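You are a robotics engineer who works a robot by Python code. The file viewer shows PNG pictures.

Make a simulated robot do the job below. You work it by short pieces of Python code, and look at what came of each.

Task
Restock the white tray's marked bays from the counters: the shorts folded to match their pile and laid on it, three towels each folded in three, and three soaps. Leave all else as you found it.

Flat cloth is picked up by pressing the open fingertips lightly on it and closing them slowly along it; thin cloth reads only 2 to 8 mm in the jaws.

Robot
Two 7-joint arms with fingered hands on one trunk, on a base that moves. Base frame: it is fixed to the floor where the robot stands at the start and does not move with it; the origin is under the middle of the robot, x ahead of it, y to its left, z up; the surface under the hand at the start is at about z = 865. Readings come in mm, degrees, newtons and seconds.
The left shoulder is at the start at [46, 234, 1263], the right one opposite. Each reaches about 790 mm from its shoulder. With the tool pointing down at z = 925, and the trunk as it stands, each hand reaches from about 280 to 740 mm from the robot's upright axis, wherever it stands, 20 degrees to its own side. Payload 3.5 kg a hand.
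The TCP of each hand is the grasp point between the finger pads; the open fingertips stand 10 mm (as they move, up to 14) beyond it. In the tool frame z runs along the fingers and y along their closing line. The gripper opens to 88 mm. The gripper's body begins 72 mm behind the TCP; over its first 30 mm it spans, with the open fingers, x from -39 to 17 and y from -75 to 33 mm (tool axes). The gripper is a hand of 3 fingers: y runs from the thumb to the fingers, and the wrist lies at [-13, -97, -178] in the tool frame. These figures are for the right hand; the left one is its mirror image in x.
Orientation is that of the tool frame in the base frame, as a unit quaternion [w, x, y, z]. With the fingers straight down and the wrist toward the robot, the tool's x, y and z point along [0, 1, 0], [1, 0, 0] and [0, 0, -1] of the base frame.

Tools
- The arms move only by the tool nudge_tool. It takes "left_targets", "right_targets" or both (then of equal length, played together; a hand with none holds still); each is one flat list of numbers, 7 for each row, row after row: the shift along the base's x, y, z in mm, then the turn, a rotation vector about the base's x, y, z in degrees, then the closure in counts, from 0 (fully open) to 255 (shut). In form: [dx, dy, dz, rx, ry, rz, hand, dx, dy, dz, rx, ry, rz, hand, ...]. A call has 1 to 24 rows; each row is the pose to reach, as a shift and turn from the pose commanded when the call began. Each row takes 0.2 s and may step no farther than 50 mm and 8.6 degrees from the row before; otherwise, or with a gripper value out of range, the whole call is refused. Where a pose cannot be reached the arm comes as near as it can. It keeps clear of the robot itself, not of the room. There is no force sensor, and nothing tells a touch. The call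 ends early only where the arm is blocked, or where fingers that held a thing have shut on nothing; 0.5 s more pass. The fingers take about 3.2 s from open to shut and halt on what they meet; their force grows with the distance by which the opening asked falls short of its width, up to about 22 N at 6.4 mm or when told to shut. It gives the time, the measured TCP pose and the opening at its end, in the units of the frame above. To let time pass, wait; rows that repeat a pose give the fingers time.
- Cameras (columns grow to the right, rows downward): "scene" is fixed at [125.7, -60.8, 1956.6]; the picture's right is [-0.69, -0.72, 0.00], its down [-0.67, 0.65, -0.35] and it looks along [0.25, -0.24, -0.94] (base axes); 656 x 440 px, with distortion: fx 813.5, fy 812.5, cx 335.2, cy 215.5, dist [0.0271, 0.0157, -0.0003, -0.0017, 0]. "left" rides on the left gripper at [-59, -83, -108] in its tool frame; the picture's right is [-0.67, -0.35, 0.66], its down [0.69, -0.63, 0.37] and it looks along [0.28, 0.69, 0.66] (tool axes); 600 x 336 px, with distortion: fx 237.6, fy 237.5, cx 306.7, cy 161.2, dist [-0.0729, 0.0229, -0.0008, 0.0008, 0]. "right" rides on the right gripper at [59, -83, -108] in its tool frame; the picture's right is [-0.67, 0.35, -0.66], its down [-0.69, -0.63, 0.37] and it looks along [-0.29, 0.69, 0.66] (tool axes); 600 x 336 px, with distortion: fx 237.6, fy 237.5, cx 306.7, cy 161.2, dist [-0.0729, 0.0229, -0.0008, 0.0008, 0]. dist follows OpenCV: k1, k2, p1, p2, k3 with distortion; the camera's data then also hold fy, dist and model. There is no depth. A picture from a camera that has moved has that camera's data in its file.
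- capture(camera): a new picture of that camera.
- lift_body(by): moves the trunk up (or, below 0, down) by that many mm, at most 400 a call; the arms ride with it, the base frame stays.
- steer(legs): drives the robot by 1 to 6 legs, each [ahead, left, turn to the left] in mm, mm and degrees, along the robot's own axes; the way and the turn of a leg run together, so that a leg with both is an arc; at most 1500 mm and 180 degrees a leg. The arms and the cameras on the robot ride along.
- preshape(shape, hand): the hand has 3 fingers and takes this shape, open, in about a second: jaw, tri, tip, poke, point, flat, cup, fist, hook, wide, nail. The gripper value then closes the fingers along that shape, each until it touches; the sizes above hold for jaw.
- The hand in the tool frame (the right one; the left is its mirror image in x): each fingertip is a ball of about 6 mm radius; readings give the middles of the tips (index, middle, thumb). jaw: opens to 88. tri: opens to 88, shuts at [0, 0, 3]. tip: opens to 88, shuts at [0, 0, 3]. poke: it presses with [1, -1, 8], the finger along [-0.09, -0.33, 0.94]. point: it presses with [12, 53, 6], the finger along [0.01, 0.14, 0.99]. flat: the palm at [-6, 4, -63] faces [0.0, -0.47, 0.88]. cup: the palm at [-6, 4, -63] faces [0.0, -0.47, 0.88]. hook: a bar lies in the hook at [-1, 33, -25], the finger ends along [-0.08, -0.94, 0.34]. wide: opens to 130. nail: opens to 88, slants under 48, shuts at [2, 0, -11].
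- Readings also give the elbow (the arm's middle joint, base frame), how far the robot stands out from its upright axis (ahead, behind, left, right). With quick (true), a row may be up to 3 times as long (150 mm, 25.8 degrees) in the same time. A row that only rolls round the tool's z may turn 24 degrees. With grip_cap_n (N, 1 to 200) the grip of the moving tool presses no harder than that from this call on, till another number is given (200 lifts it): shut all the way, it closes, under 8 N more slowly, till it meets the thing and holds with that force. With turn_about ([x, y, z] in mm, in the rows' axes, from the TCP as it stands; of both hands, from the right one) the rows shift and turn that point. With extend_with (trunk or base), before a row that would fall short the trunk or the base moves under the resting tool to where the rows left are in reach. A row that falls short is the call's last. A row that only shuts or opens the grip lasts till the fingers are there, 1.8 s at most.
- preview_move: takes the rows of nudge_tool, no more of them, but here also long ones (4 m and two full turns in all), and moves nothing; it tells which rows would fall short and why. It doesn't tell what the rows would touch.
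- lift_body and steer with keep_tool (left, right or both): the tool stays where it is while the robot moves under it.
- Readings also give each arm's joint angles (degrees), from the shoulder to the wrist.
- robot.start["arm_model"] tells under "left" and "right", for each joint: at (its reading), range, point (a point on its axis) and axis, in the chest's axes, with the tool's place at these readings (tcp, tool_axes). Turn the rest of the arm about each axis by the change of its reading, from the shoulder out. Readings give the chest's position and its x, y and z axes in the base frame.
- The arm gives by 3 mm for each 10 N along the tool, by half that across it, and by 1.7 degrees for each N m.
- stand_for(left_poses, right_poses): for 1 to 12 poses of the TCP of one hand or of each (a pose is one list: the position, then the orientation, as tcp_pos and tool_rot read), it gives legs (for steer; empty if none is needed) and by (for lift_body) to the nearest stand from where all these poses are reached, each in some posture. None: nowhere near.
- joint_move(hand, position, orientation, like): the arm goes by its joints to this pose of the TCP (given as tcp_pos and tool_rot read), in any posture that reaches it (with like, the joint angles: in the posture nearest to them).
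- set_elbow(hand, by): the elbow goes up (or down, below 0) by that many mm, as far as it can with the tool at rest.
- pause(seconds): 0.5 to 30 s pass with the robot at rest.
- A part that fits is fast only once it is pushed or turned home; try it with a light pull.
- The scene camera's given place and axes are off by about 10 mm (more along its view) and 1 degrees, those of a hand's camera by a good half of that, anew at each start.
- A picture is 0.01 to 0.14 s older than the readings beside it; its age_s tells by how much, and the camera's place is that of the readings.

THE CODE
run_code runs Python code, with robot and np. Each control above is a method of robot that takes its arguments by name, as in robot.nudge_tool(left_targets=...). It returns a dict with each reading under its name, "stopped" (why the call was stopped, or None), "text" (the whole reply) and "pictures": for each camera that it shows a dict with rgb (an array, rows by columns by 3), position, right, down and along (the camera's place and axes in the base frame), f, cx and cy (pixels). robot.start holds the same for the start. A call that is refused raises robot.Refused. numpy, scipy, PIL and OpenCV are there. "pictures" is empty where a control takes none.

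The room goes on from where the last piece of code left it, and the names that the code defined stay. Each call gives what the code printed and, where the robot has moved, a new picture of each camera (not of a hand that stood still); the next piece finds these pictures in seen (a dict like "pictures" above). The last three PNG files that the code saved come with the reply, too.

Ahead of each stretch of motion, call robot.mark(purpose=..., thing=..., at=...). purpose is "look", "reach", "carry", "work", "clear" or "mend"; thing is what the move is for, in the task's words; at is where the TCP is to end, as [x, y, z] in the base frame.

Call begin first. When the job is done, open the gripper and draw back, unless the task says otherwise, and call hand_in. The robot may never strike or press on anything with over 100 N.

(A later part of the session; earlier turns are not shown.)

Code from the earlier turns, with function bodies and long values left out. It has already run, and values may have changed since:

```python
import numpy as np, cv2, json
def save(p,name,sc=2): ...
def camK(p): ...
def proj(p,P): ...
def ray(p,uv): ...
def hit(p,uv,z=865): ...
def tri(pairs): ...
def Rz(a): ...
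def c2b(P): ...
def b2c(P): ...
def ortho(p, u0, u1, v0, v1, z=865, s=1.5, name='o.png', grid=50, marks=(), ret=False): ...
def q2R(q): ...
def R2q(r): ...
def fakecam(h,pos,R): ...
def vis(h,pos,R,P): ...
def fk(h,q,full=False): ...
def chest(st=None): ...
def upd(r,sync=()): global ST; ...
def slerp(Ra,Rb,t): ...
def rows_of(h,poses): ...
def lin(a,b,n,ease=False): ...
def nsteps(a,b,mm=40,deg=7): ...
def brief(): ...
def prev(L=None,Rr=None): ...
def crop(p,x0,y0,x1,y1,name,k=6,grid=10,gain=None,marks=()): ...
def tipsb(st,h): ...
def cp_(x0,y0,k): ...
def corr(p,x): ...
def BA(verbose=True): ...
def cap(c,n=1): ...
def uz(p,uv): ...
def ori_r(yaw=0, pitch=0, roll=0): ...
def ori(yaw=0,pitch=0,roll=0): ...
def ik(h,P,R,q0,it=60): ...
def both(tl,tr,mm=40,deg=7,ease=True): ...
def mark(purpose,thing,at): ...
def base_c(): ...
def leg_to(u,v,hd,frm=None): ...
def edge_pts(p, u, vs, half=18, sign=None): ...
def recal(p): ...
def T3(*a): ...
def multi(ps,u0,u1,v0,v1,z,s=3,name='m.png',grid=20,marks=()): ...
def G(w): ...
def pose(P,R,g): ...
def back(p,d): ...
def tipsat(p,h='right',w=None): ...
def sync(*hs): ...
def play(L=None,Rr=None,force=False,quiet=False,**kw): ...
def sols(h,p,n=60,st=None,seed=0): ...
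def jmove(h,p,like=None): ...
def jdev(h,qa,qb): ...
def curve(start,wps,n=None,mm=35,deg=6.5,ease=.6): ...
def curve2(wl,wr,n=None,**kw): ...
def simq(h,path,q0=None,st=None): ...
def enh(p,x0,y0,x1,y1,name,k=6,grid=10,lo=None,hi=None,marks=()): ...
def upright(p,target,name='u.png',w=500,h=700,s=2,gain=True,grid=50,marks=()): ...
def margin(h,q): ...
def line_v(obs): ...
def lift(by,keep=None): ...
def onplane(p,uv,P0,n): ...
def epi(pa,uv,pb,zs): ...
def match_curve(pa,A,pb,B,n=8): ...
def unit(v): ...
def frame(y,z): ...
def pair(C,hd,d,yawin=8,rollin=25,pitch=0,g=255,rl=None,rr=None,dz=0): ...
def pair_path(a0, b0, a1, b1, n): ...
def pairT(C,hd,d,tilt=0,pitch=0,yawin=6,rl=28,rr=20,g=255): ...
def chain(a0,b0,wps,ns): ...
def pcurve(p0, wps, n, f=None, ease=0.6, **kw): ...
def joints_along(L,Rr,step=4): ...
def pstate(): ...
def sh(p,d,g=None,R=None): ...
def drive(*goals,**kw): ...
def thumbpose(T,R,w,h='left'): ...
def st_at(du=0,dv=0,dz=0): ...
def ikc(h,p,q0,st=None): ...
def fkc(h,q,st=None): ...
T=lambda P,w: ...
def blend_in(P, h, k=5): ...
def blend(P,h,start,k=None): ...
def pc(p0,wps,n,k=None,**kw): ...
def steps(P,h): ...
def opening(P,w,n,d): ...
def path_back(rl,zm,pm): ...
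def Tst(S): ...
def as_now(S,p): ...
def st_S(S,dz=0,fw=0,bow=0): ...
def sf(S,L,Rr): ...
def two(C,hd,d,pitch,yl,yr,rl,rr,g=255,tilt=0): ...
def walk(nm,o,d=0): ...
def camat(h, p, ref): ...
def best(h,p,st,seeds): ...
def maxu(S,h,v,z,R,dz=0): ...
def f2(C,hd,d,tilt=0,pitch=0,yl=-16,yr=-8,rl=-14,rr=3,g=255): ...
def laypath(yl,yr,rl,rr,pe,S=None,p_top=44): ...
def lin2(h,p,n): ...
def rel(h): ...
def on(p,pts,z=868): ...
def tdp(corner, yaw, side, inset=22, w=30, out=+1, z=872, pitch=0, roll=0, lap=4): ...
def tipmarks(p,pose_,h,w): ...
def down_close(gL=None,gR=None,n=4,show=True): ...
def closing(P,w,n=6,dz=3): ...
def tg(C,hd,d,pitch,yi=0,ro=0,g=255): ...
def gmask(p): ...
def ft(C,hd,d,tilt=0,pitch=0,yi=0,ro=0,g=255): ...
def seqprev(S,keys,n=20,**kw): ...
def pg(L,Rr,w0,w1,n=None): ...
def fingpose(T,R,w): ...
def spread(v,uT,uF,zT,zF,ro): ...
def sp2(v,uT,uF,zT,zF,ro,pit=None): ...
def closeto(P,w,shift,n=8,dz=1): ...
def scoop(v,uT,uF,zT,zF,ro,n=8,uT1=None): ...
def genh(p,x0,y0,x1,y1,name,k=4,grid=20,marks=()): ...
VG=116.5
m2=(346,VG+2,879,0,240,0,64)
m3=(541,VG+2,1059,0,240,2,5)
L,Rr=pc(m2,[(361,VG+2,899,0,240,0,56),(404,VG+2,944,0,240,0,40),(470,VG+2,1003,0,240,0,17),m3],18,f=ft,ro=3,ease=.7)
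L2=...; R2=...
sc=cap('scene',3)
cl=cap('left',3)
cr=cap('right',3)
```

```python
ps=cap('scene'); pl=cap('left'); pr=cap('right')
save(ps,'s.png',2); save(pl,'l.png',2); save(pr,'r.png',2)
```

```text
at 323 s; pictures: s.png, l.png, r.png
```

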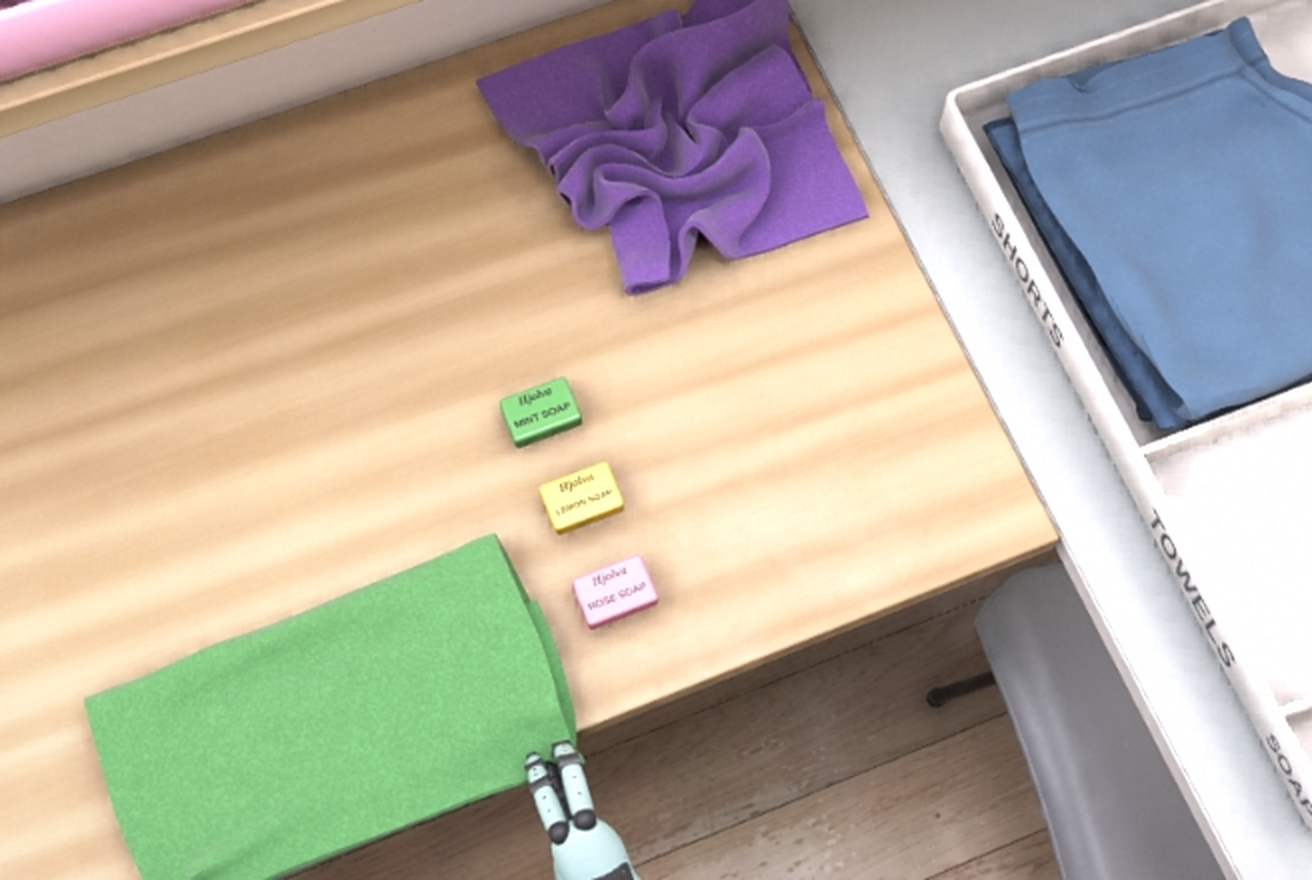

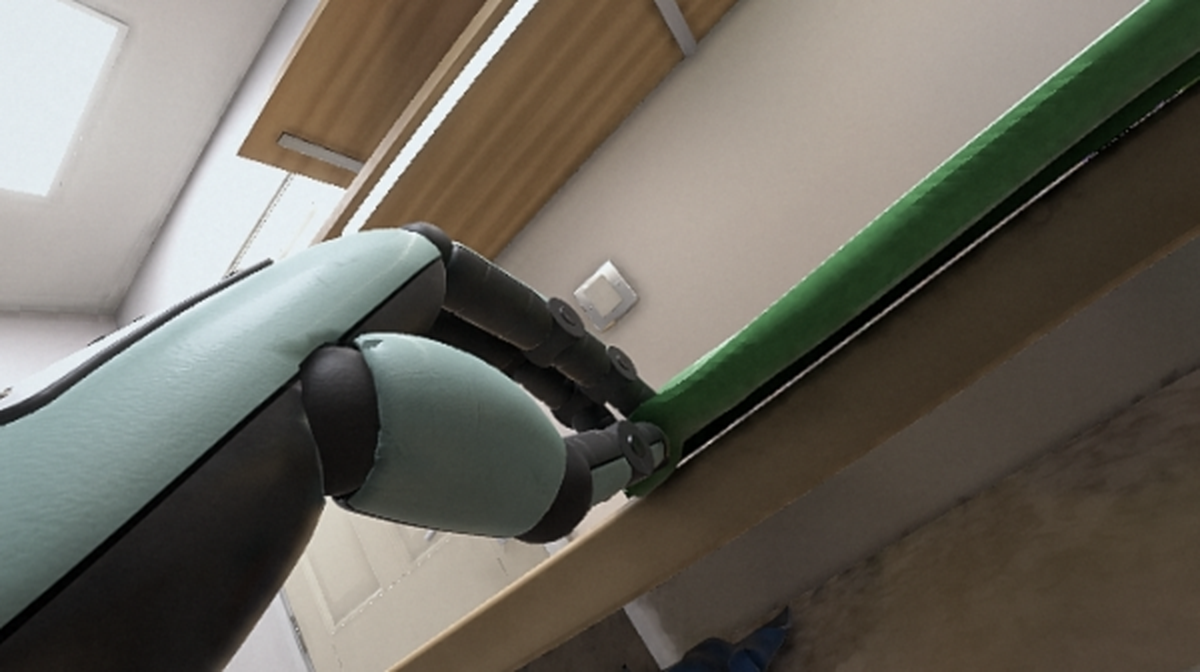

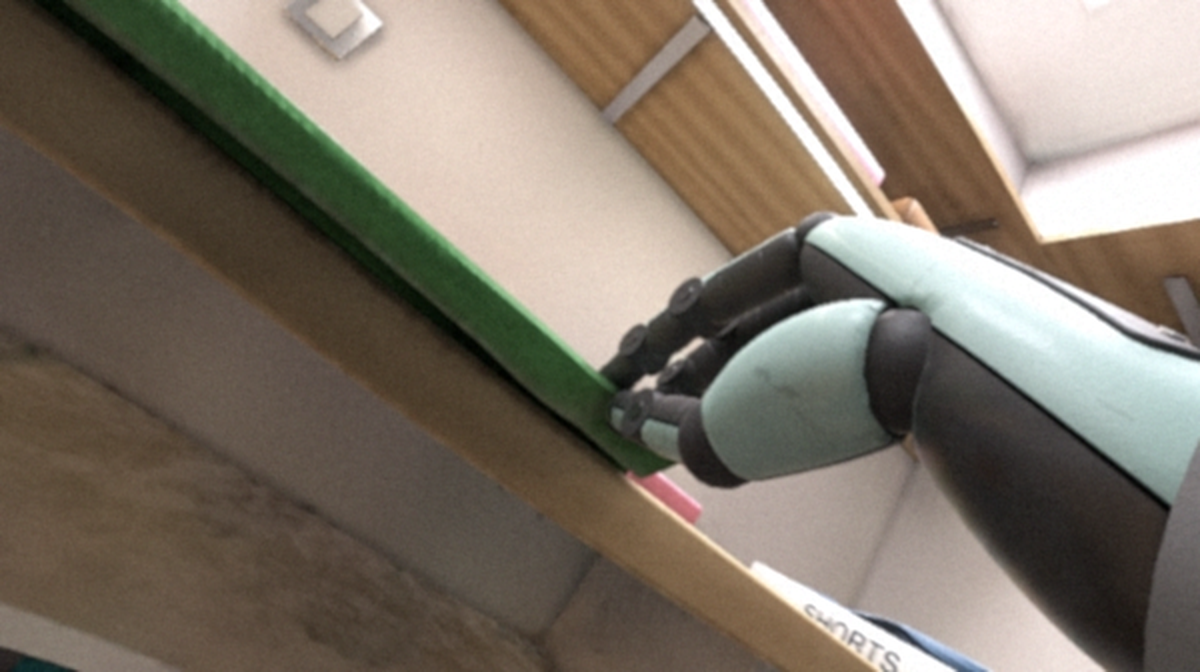

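```python
print(on(ps,[(497/2,535/2),(533/2,601/2),(86/2,698/2),(578/2,735/2)],z=876))
m2=(346,118.5,879,0,240,0,64)
n1=(346,118.5,992,0,240,0,32)
L,Rr=pc(m2,[(353,118.5,935,0,240,0,50),n1],10,f=ft,ro=3)
print(prev(L,Rr))
mark('work','green towel',c2b(n1[:3]))
r=play(L,Rr)
ps=cap('scene'); pl=cap('left'); pr=cap('right')
save(ps,'s.png',2); save(pl,'l.png',2); save(pr,'r.png',2)
```

```text
[[513.5 -24.8 876. ]
 [459.3 -32.  876. ]
 [507.2 268.9 876. ]
 [361.1 -28.6 876. ]]
every row is in reach
t=325.5 left c=[346.  238.  992.1] err=[-0.  -0.5  0.1] 0.2deg w=0.2 q=[24, 43, -58, 140, 9, -106, 108]
   right c=[346.2  -1.1 992.2] err=[0.2 0.4 0.2] 0.2deg w=1.2 q=[24, 40, -58, 140, 8, -108, 107]
at 326 s; pictures: scene, right, left, s.png, l.png, r.png
```

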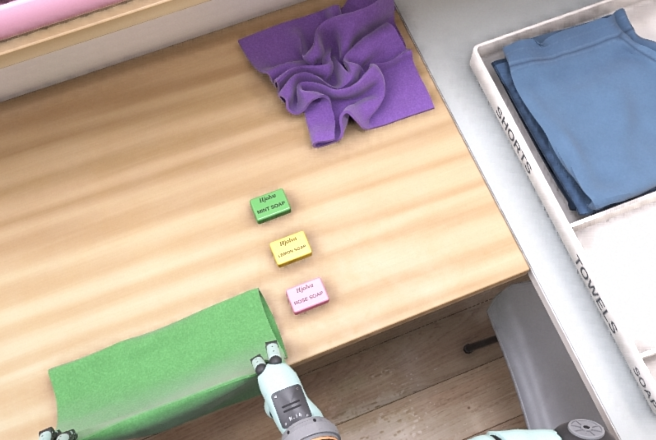

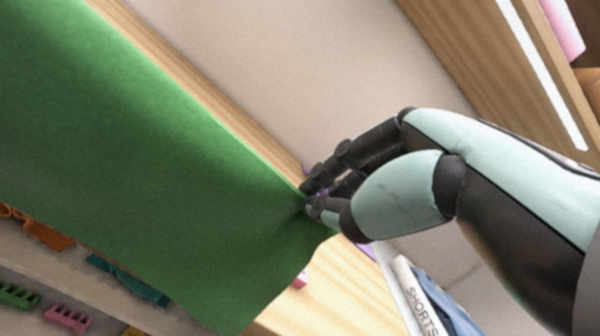

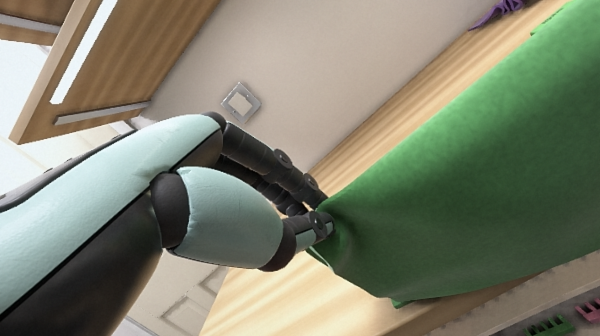

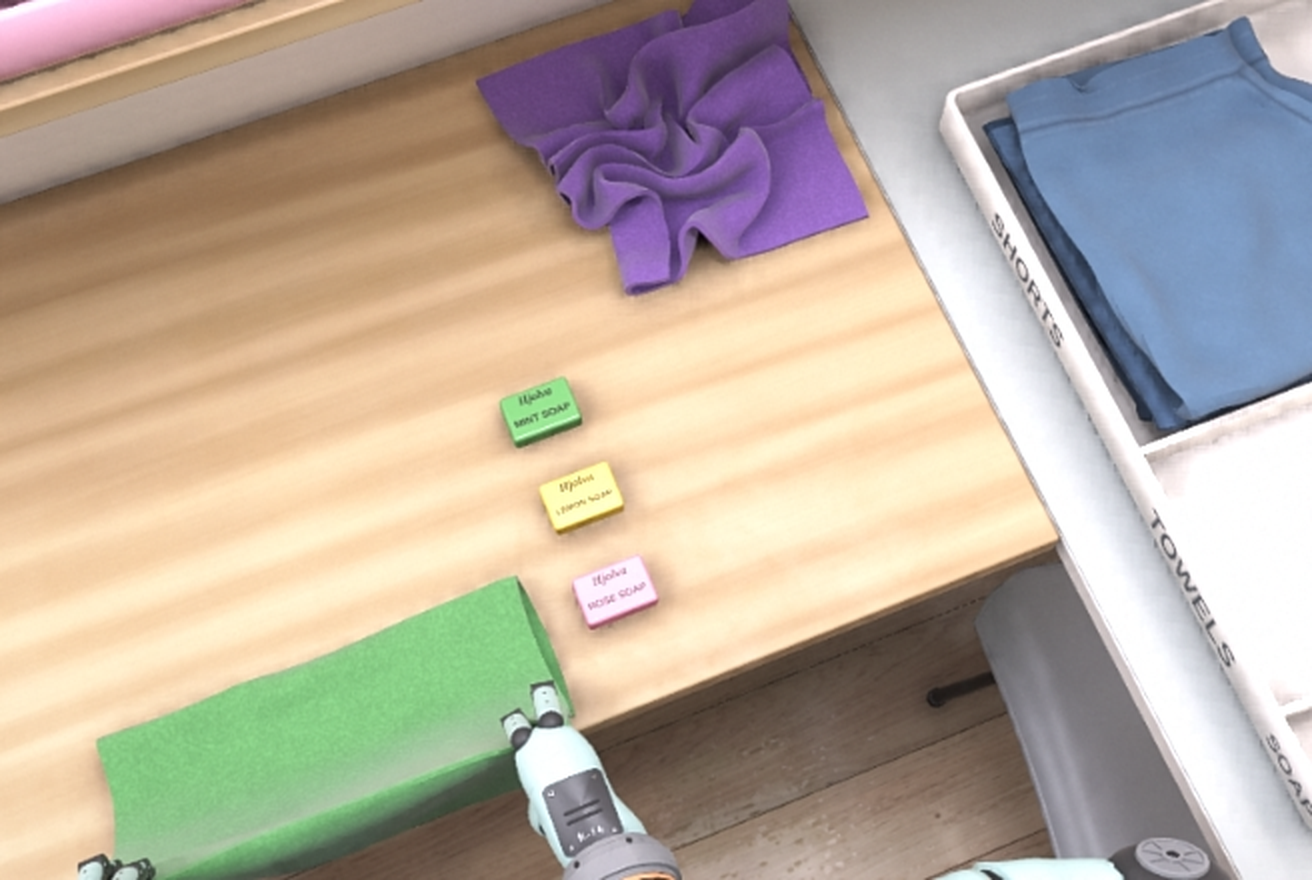

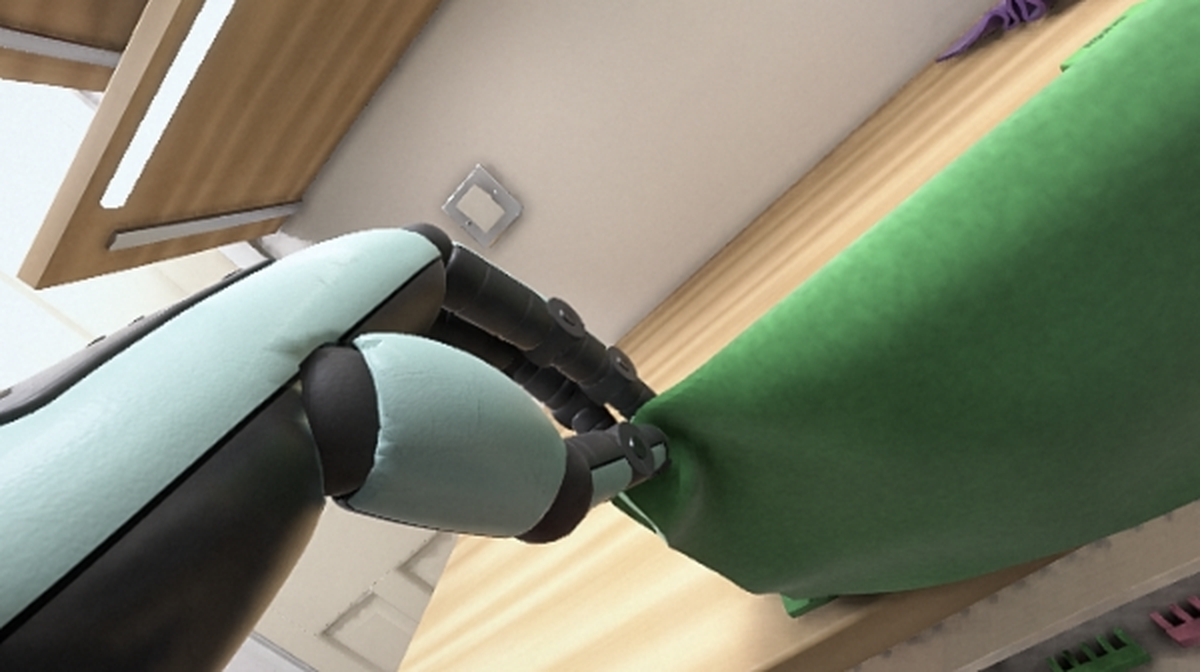

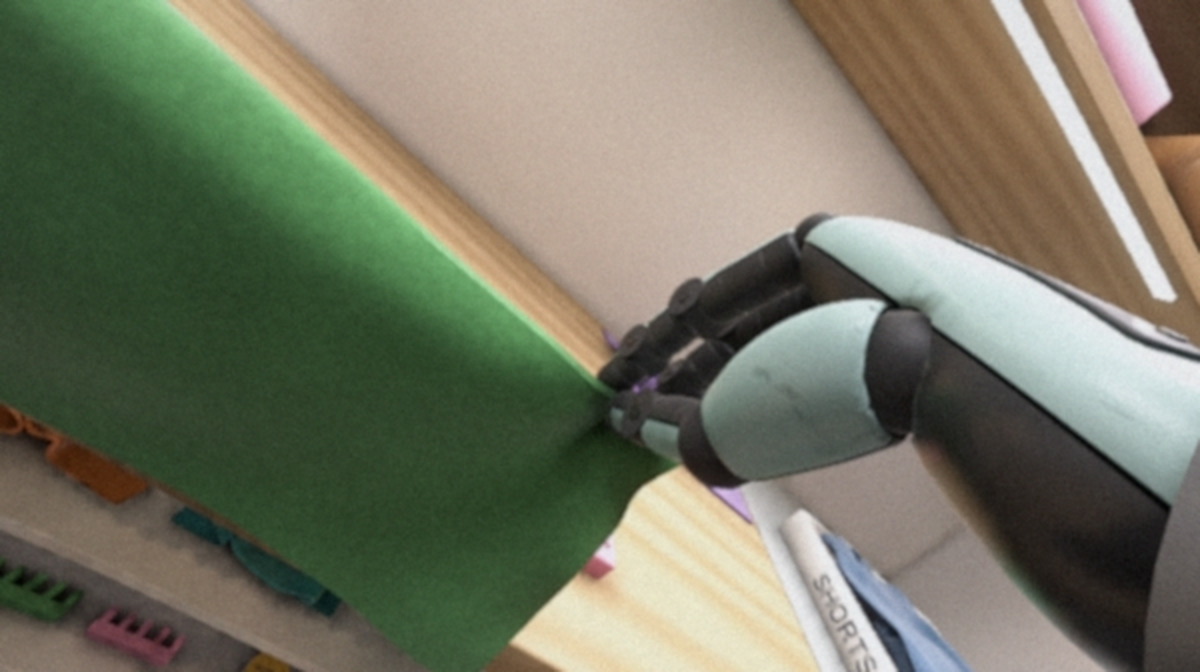

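```python
enh(pl,360,270,560,335,'a.png',k=6)
crop(ps,240,280,310,390,'b.png',k=8)
enh(pr,80,230,330,335,'c.png',k=5)
print('B left',on(pl,[(790/2,617/2),(836/2,597/2),(783/2,598/2)],z=868))
print('counter edge (left cam)',on(pl,[(700/2,660/2),(790/2,620/2)],z=866))
print('B right',on(ps,[(573/2,718/2),(520/2,578/2),(97/2,739/2)],z=869))
print('counter edge (scene)',on(ps,[(600/2,722/2),(1055/2,540/2)],z=866))
```

```text
B left [[377.6 266.1 868. ]
 [375.3 244.6 868. ]
 [387.  266.6 868. ]]
counter edge (left cam) [[382.  315.9 866. ]
 [378.  267.4 866. ]]
B right [[374.5 -29.5 869. ]
 [480.3 -29.4 869. ]
 [479.7 270.6 869. ]]
counter edge (scene) [[ 365.9  -45.6  866. ]
 [ 367.9 -389.1  866. ]]
at 326 s; pictures: a.png, b.png, c.png
```

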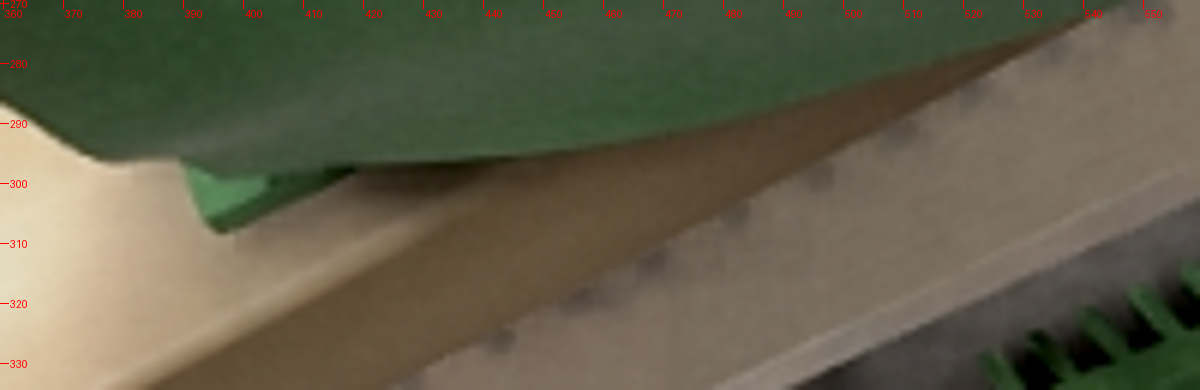

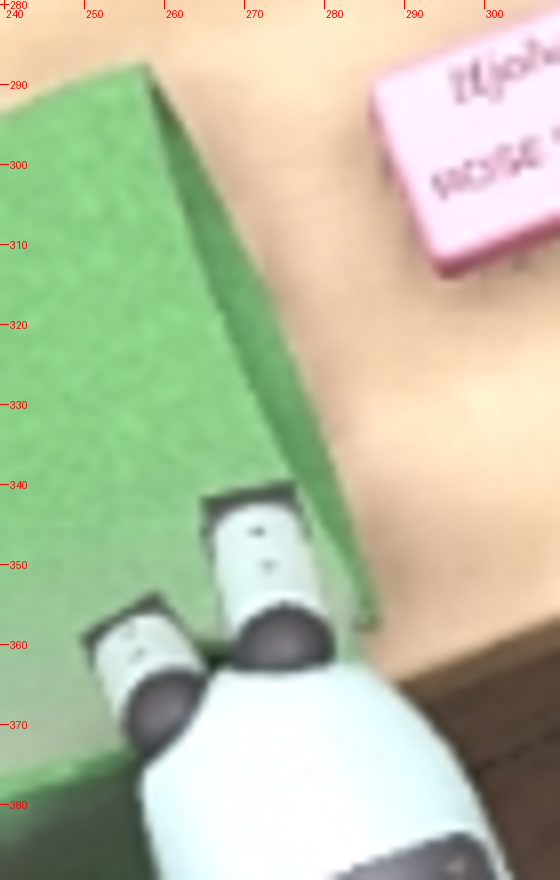

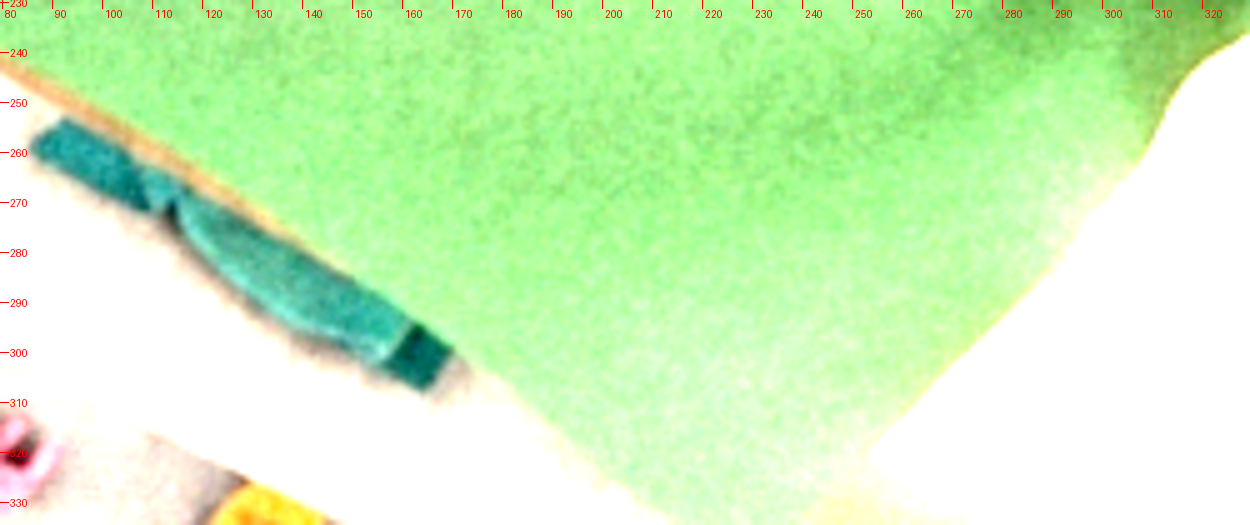

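```python
def onu(p,pts,u):
    out=[]
    o=b2c(p['position'])
    for q in pts:
        a=np.array(on(p,[q],z=800)[0]); d=a-o
        out.append(np.round(o+d*(u-o[0])/d[0],1))
    return np.array(out)
print(b2c(pl['position']),b2c(pr['position']))
for u in (340,348,356):
    print(u,'L',onu(pl,[(375,296),(400,299),(450,294),(500,285),(545,274),(599,250),(333,272),(308,252)],u).tolist())
    print(u,'R',onu(pr,[(243,335),(212,335),(170,299),(120,266),(80,240),(1,200),(310,260),(335,233)],u).tolist())
```

```text
[ 238.4  186.3 1044.3] [ 222.7   59.4 1038.6]
340 L [[340.0, 311.8, 776.4], [340.0, 314.3, 737.0], [340.0, 317.9, 682.5], [340.0, 320.7, 638.6], [340.0, 322.6, 608.7], [340.0, 323.0, 603.3], [340.0, 305.2, 877.8], [340.0, 301.1, 942.7]]
340 R [[340.0, 286.5, 607.2], [340.0, 297.2, 553.9], [340.0, 288.9, 595.3], [340.0, 286.5, 607.4], [340.0, 285.1, 614.1], [340.0, 286.9, 605.4], [340.0, 227.0, 904.5], [340.0, 209.8, 990.7]]
348 L [[348.0, 321.7, 755.3], [348.0, 324.4, 712.8], [348.0, 328.2, 654.1], [348.0, 331.3, 606.6], [348.0, 333.4, 574.4], [348.0, 333.7, 568.6], [348.0, 314.6, 864.7], [348.0, 310.1, 934.7]]
348 R [[348.0, 302.0, 577.7], [348.0, 313.4, 520.8], [348.0, 304.6, 565.1], [348.0, 302.0, 578.0], [348.0, 300.5, 585.2], [348.0, 302.4, 575.9], [348.0, 238.5, 895.4], [348.0, 220.0, 987.4]]
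356 L [[356.0, 331.6, 734.2], [356.0, 334.5, 688.6], [356.0, 338.6, 625.6], [356.0, 341.9, 574.7], [356.0, 344.1, 540.1], [356.0, 344.5, 533.8], [356.0, 324.0, 851.6], [356.0, 319.1, 926.7]]
356 R [[356.0, 317.5, 548.3], [356.0, 329.6, 487.7], [356.0, 320.2, 534.8], [356.0, 317.5, 548.6], [356.0, 315.9, 556.2], [356.0, 317.9, 546.3], [356.0, 249.9, 886.2], [356.0, 230.3, 984.1]]
at 326 s; pictures: none, as the robot has not moved
```

```python
def onu(p,pts,u):
    o=b2c(p['position'])
    A=np.atleast_2d(on(p,list(pts)+[pts[0]],z=o[2]-1000))[:-1]
    d=A-o
    return np.round(o+d*((u-o[0])/d[:,0])[:,None],1)
for u in (340,348,356):
    print(u,'L',onu(pl,[(375,296),(400,299),(450,294),(500,285),(545,274),(599,250),(333,272),(308,252)],u).tolist())
    print(u,'R',onu(pr,[(243,335),(212,335),(170,299),(120,266),(80,240),(1,200),(310,260),(335,233)],u).tolist())
```

```text
340 L [[340.0, 246.9, 932.3], [340.0, 237.6, 920.3], [340.0, 213.8, 903.8], [340.0, 189.2, 890.5], [340.0, 167.1, 881.5], [340.0, 140.0, 879.8], [340.0, 252.5, 963.0], [340.0, 252.9, 982.7]]
340 R [[340.0, -40.8, 878.1], [340.0, -23.5, 862.6], [340.0, 20.2, 874.7], [340.0, 59.4, 878.2], [340.0, 87.0, 880.2], [340.0, 130.2, 877.6], [340.0, -25.5, 965.1], [340.0, -21.8, 990.3]]
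348 L [[348.0, 251.6, 923.5], [348.0, 241.6, 910.6], [348.0, 216.0, 892.8], [348.0, 189.4, 878.4], [348.0, 165.6, 868.6], [348.0, 136.4, 866.9], [348.0, 257.7, 956.6], [348.0, 258.2, 977.8]]
348 R [[348.0, -47.6, 867.2], [348.0, -29.2, 850.5], [348.0, 17.5, 863.5], [348.0, 59.4, 867.3], [348.0, 88.9, 869.4], [348.0, 135.0, 866.6], [348.0, -31.3, 960.1], [348.0, -27.3, 987.0]]
356 L [[356.0, 256.4, 914.7], [356.0, 245.6, 900.8], [356.0, 218.1, 881.7], [356.0, 189.6, 866.3], [356.0, 164.1, 855.8], [356.0, 132.7, 853.9], [356.0, 262.9, 950.2], [356.0, 263.4, 973.0]]
356 R [[356.0, -54.4, 856.2], [356.0, -34.9, 838.5], [356.0, 14.8, 852.3], [356.0, 59.4, 856.3], [356.0, 90.8, 858.6], [356.0, 139.8, 855.7], [356.0, -37.1, 955.1], [356.0, -32.8, 983.7]]
at 326 s; pictures: none, as the robot has not moved
```

```python
def onv(p,pts,v):
    o=b2c(p['position'])
    A=np.atleast_2d(on(p,list(pts)+[pts[0]],z=o[2]-1000))[:-1]
    d=A-o
    return np.round(o+d*((v-o[1])/d[:,1])[:,None],1)
crop(ps,20,350,130,440,'a.png',k=9)
print(onv(ps,[(48.5,369.5),(52,382),(56,397),(57.5,410),(57.5,425)],268))
print(onv(ps,[(48.5,369.5),(52,382),(56,397),(57.5,410),(57.5,425)],264))
print(on(pl,[(375,296),(400,299),(420,297)],z=871))
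```

```text
[[476.5 268.  879.2]
 [458.9 268.  878.4]
 [437.9 268.  878.3]
 [418.5 268.  887.3]
 [395.8 268.  905. ]]
[[471.7 264.  894.7]
 [454.4 264.  893.9]
 [433.6 264.  893.8]
 [414.5 264.  902.7]
 [392.1 264.  920.1]]
[[395.6 280.  871. ]
 [380.4 257.9 871. ]
 [373.2 241.6 871. ]]
at 326 s; pictures: a.png
```

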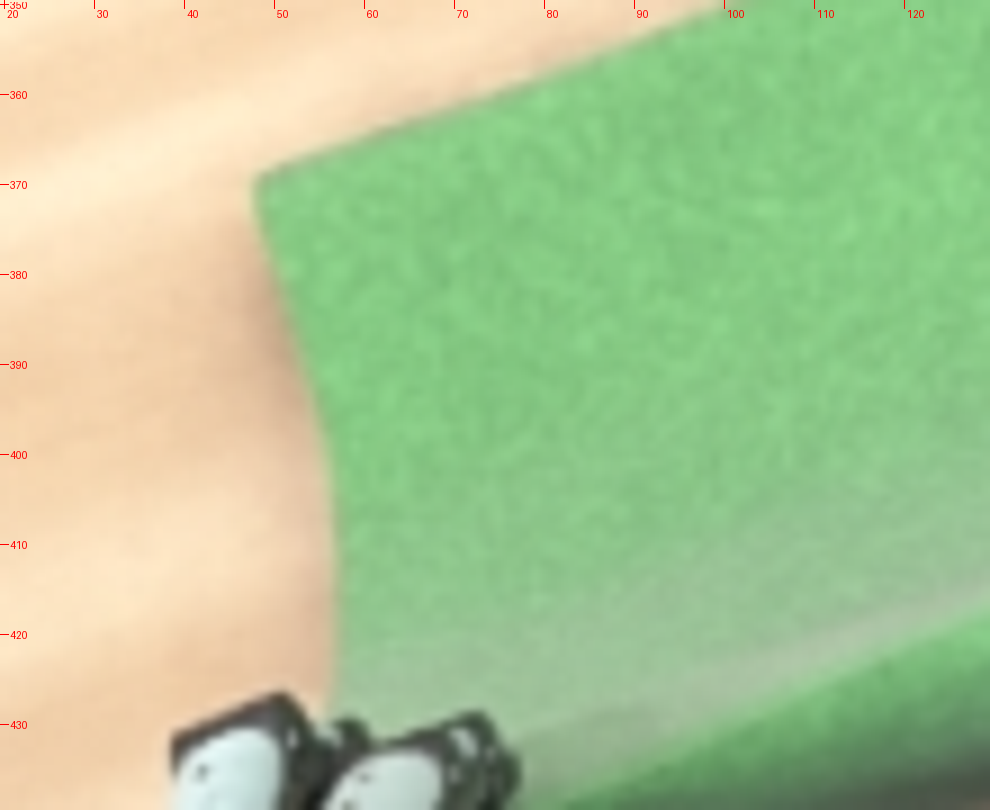

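```python
def P7(u,z,p,v=118.5,d=240,hd=0,tilt=0): return (u,v,z,hd,d,tilt,p)
n2=P7(342,879,58)
w=[P7(395,1040,32),P7(468,1062,32),P7(518,1040,32),P7(533,1021,32),P7(516,996,32),P7(455,938,34),P7(408,896,36),P7(388,881,38),P7(362,880.5,41),n2]
L,Rr=pc(n1,w,24,f=ft,ro=3,ease=.3)
print([tuple(np.round(b2c(p[0]))[[0,2]]) for p in L])
print(prev(L,Rr))
```

```text
[(np.float64(357.0), np.float64(1007.0)), (np.float64(369.0), np.float64(1021.0)), (np.float64(384.0), np.float64(1034.0)), (np.float64(402.0), np.float64(1043.0)), (np.float64(423.0), np.float64(1052.0)), (np.float64(446.0), np.float64(1059.0)), (np.float64(470.0), np.float64(1062.0)), (np.float64(494.0), np.float64(1055.0)), (np.float64(516.0), np.float64(1041.0)), (np.float64(533.0), np.float64(1022.0)), (np.float64(519.0), np.float64(1000.0)), (np.float64(502.0), np.float64(980.0)), (np.float64(482.0), np.float64(962.0)), (np.float64(462.0), np.float64(945.0)), (np.float64(443.0), np.float64(927.0)), (np.float64(424.0), np.float64(910.0)), (np.float64(405.0), np.float64(894.0)), (np.float64(385.0), np.float64(881.0)), (np.float64(362.0), np.float64(880.0)), (np.float64(354.0), np.float64(880.0)), (np.float64(348.0), np.float64(880.0)), (np.float64(345.0), np.float64(879.0)), (np.float64(343.0), np.float64(879.0)), (np.float64(342.0), np.float64(879.0))]
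every row is in reach
at 328 s; pictures: scene
```

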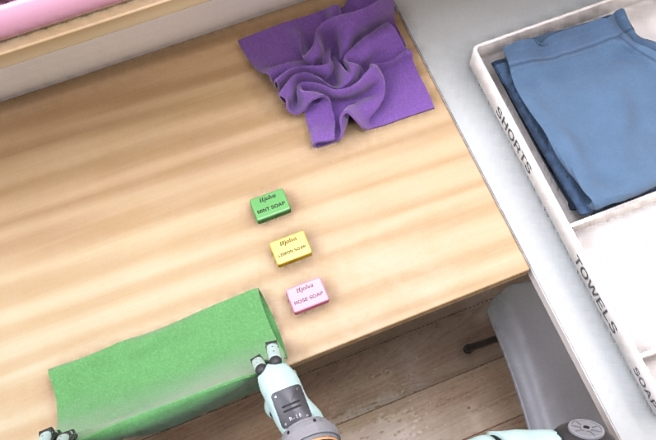

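```python
n2=P7(388,881,38)
w=[P7(395,1040,32),P7(468,1062,32),P7(518,1040,32),P7(533,1021,32),P7(516,996,32),P7(455,938,34),P7(408,896,36),n2]
L,Rr=pc(n1,w,24,f=ft,ro=3,ease=.6)
mark('work','green towel',c2b(n2[:3]))
r=play(L,Rr)
ps=cap('scene'); pl=cap('left'); pr=cap('right')
save(ps,'s.png',2); save(pl,'l.png',2); save(pr,'r.png',2)
```

```text
t=333.6 left c=[387.9 238.2 881.8] err=[-0.1 -0.3  0.8] 0.3deg w=0.2 q=[21, 39, -65, 115, -20, -82, 116]
   right c=[388.5  -0.9 882.5] err=[0.5 0.6 1.5] 0.1deg w=1.2 q=[21, 37, -64, 114, -20, -83, 115]
at 334 s; pictures: scene, right, left, s.png, l.png, r.png
```

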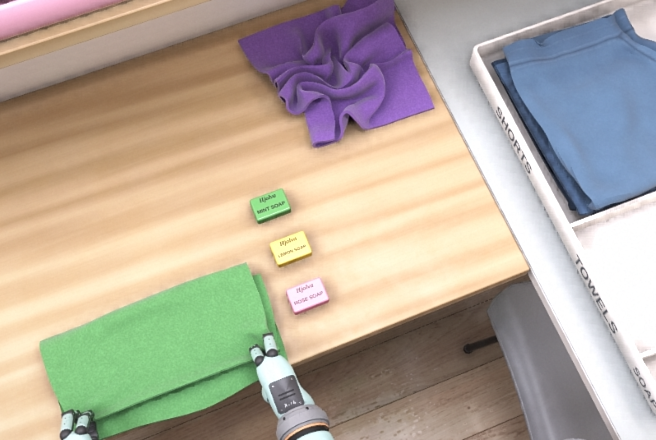

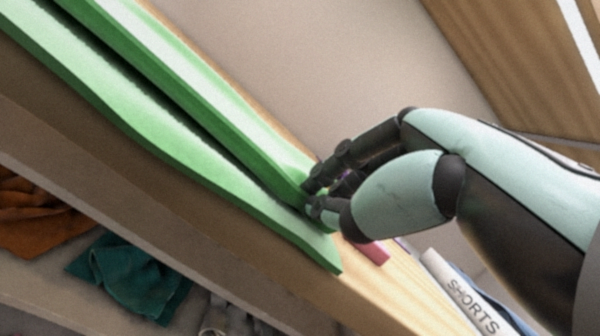

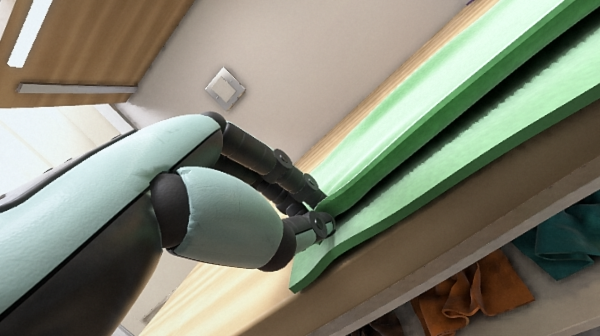

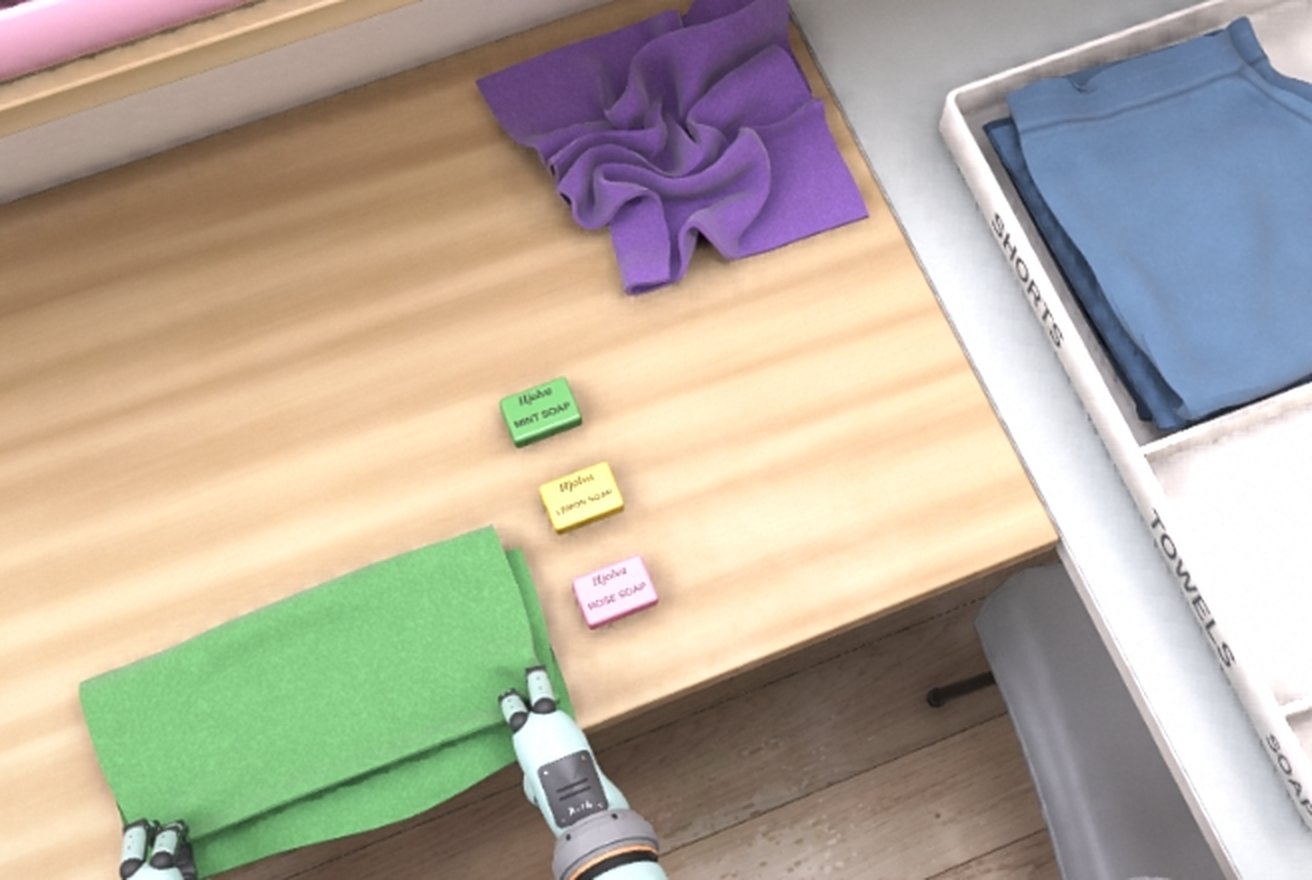

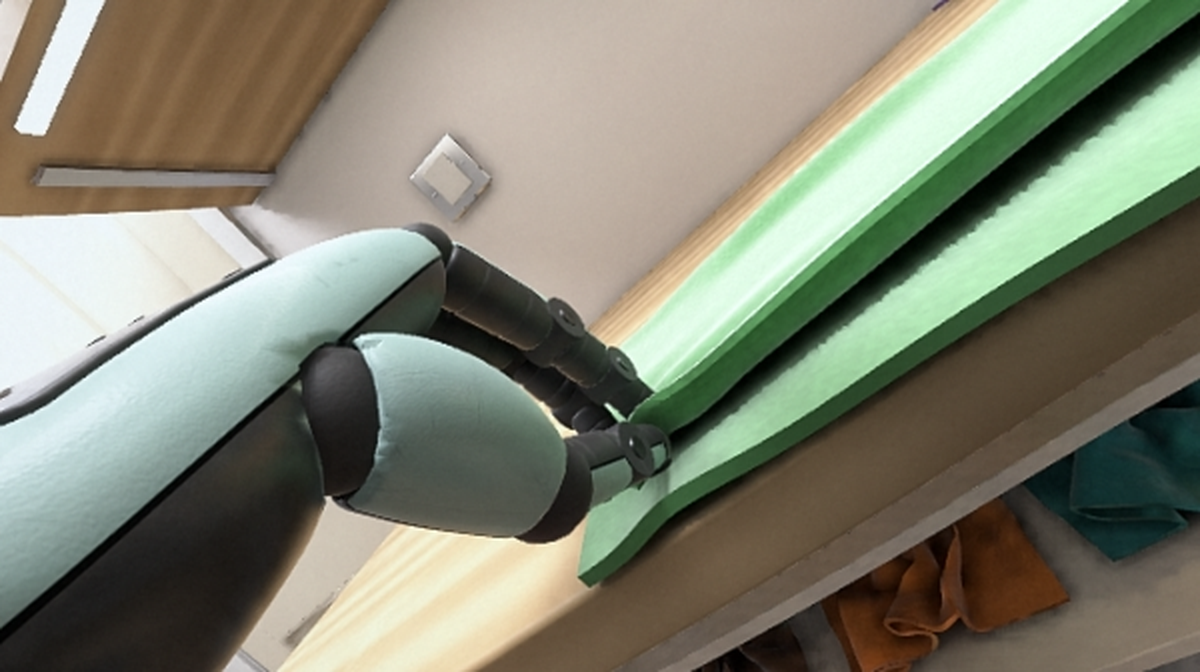

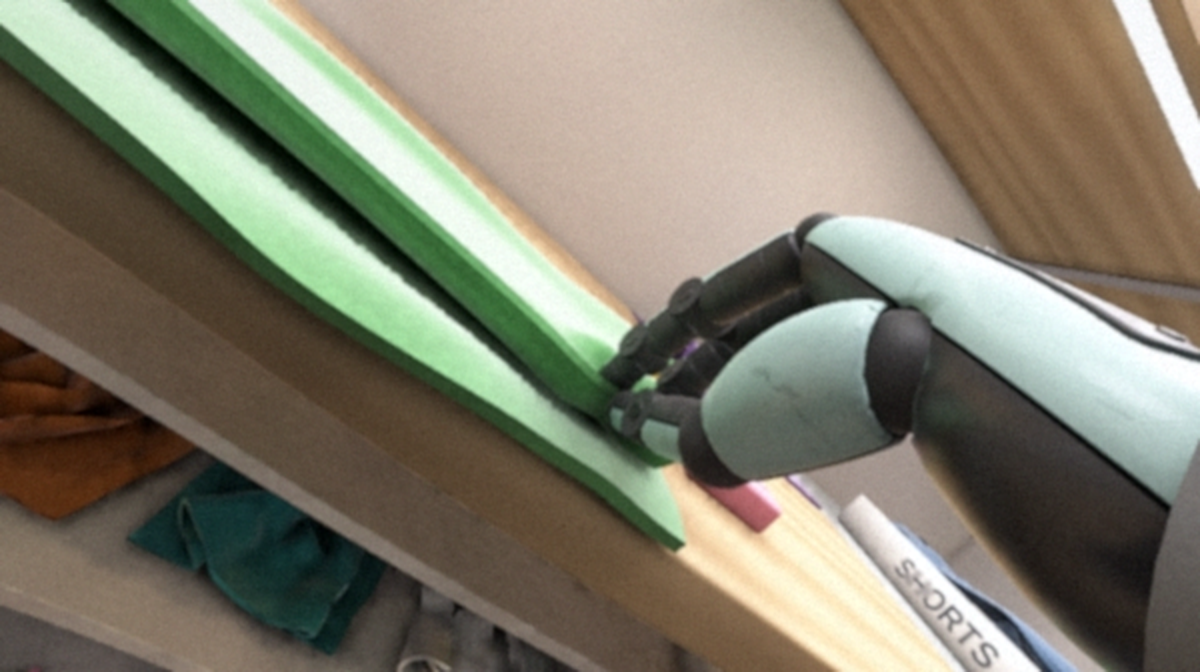

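```python
ortho(ps,320,560,-80,320,z=874,s=3,name='a.png',grid=20)
print('F2',on(ps,[(494/2,527/2),(300/2,590/2),(80/2,685/2)],z=876).tolist())
print('A corner',on(ps,[(521/2,550/2)],z=872).tolist())
print('F1',on(ps,[(480/2,727/2),(350/2,778/2),(200/2,838/2)],z=882).tolist())
print('B',on(ps,[(510/2,762/2),(420/2,812/2),(330/2,835/2),(205/2,876/2)],z=869).tolist())
print('B L cam',on(pl,[(582/2,573/2),(700/2,478/2),(900/2,358/2),(1190/2,168/2)],z=869).tolist())
print('B R cam',on(pr,[(683/2,542/2),(500/2,415/2),(290/2,272/2),(10/2,30/2)],z=869).tolist())
```

```text
F2 [[519.853014964443, -24.850957076949562, 876.0], [526.2156901167867, 114.42087069972904, 876.0], [517.3341089590784, 270.433096447169, 876.0]]
A corner [498.2611899427493, -36.8226973413364, 872.0]
F1 [[389.05588210685954, 30.181080548924932, 882.0], [388.9754549203036, 120.32904075402968, 882.0], [388.24307970906773, 221.5632958850572, 882.0]]
B [[362.44834877606615, 19.771676907040174, 869.0], [353.54093097004346, 85.7897718925365, 869.0], [361.38048313702785, 145.12219557064904, 869.0], [366.6344820573688, 227.77118543281765, 869.0]]
B L cam [[368.0573566276104, 264.89801504183316, 869.0], [373.41564046962037, 226.27217293577377, 869.0], [365.7198350754091, 176.24494282816946, 869.0], [361.3600559055842, 125.57128350543363, 869.0]]
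B R cam [[368.174411166325, -33.37669991569843, 869.0], [362.7869525754442, 33.30537116815575, 869.0], [355.33998476496083, 84.7858612619463, 869.0], [364.01227120381543, 144.86398131709745, 869.0]]
at 334 s; pictures: a.png
```

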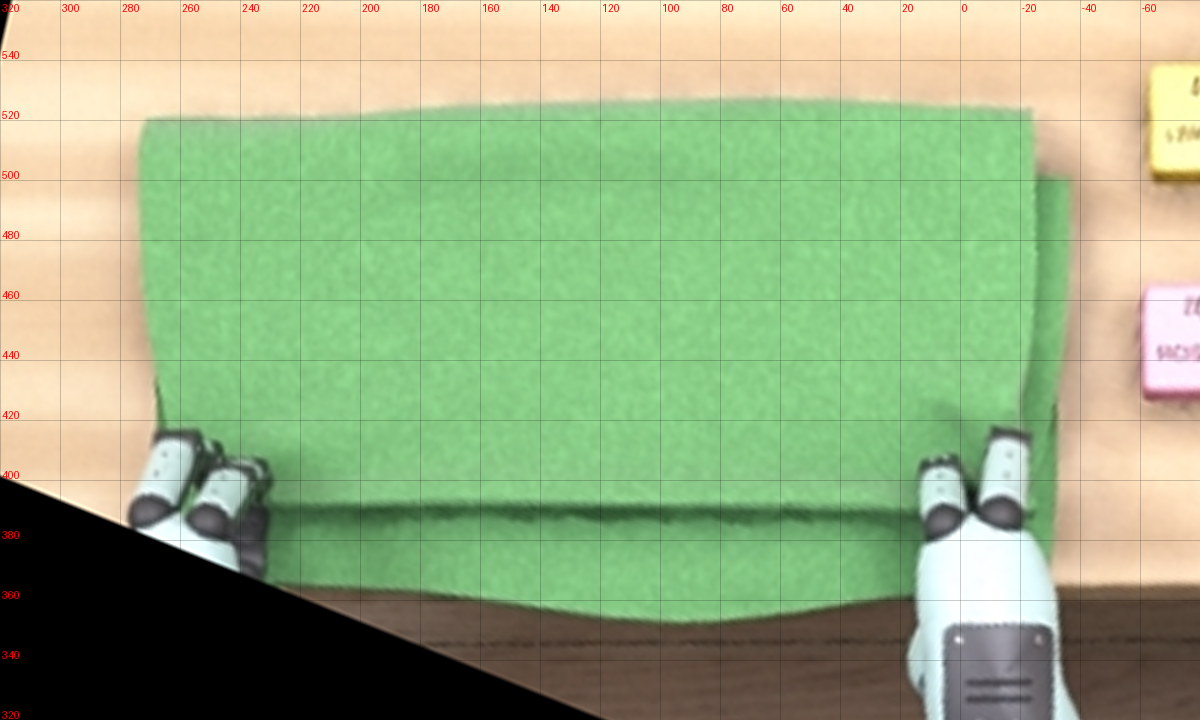

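```python
def short(t):
    return t.replace('\n',' | ')[:330]
def trayprev(S,keys,**kw):
    ps=[f2(k[:3],k[3],k[4],0,k[5],**kw) for k in keys]
    Ls=[as_now(S,p[0]) for p in ps];Rs=[as_now(S,p[1]) for p in ps]
    L,Rr=curve2(Ls,Rs);return prev(L,Rr),L,Rr
VT=-641
for S in [(140,-152,-40),(130,-155,-55),(120,-158,-70)]:
    for yl,yr in [(0,0),(-20,-10),(-40,-20)]:
        keys=[(375,VT,1200,0,240,35),(235,VT,1030,0,240,15),(372,VT,890,0,240,0)]
        t,L,Rr=trayprev(S,keys,yl=yl,yr=yr,rl=-3,rr=3)
        print(S,yl,yr,len(L),short(t))
```

```text
(140, -152, -40) 0 0 28 left hand would fall short: row 10, 11, 12, 13, 14, 15, 16, 17, 18, 19, 20, 21, 22, 23, 24 (row 10: the arm would meet the robot's body; short by 52.0 mm and 7.0 degrees; another posture of the arm reaches the last pose; with extend_with the robot looks for a place from which the rows are in reach)
(140, -152, -40) -20 -10 28 left hand would fall short: row 10, 11, 12, 13, 14, 15, 16, 17, 18, 19, 20, 21, 22, 23, 24 (row 10: the arm would meet the robot's body; short by 5.0 mm and 0.0 degrees; another posture of the arm reaches the last pose; with extend_with the robot looks for a place from which the rows are in reach)
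(140, -152, -40) -40 -20 28 left hand would fall short: row 14, 15, 16, 17, 18, 19 (row 14: the arm would meet the robot's body; short by 10.0 mm and 1.0 degrees; another posture of the arm reaches the last pose; with extend_with the robot looks for a place from which the rows are in reach)
(130, -155, -55) 0 0 28 left hand would fall short: row 9, 10, 11, 12, 13, 14, 15, 16, 17, 18, 19, 20, 21, 22, 23, 24 (row 9: the arm would meet the robot's body; short by 15.0 mm and 3.0 degrees; another posture of the arm reaches the last pose; with extend_with the robot looks for a place from which the rows are in reach)
(130, -155, -55) -20 -10 28 left hand would fall short: row 10, 11, 12, 13, 14, 15, 16, 17, 18, 19, 20, 21, 22, 23 (row 10: the arm would meet the robot's body; short by 18.0 mm and 3.0 degrees; another posture of the arm reaches the last pose; with extend_with the robot looks for a place from which the rows are in reach)
(130, -155, -55) -40 -20 28 left hand would fall short: row 13, 14, 15, 16, 17, 18, 19 (row 13: the arm would meet the robot's body; short by 32.0 mm and 3.0 degrees; another posture of the arm reaches the last pose; with extend_with the robot looks for a place from which the rows are in reach)
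(120, -158, -70) 0 0 29 left hand would fall short: row 10, 11, 12, 13, 14, 15, 16, 17, 18, 19, 20, 21, 22, 23, 24 (row 10: the arm would meet the robot's body; short by 10.0 mm and 6.0 degrees; another posture of the arm reaches the last pose; with extend_with the robot looks for a place from which the rows are in reach) | right hand would fall short:
(120, -158, -70) -20 -10 29 left hand would fall short: row 12, 13, 14, 15, 16, 17, 18, 19, 20, 21, 22, 23, 24 (row 12: the arm would meet the robot's body; short by 12.0 mm and 3.0 degrees; another posture of the arm reaches the last pose; with extend_with the robot looks for a place from which the rows are in reach) | right hand would fall short: row 22,
(120, -158, -70) -40 -20 29 left hand would fall short: row 13, 14, 15, 16, 17, 18, 19, 20 (row 13: the arm would meet the robot's body; short by 33.0 mm and 3.0 degrees; another posture of the arm reaches the last pose; with extend_with the robot looks for a place from which the rows are in reach) | right hand would fall short: row 23, 24 (row 23: the arm
at 334 s; pictures: scene
```

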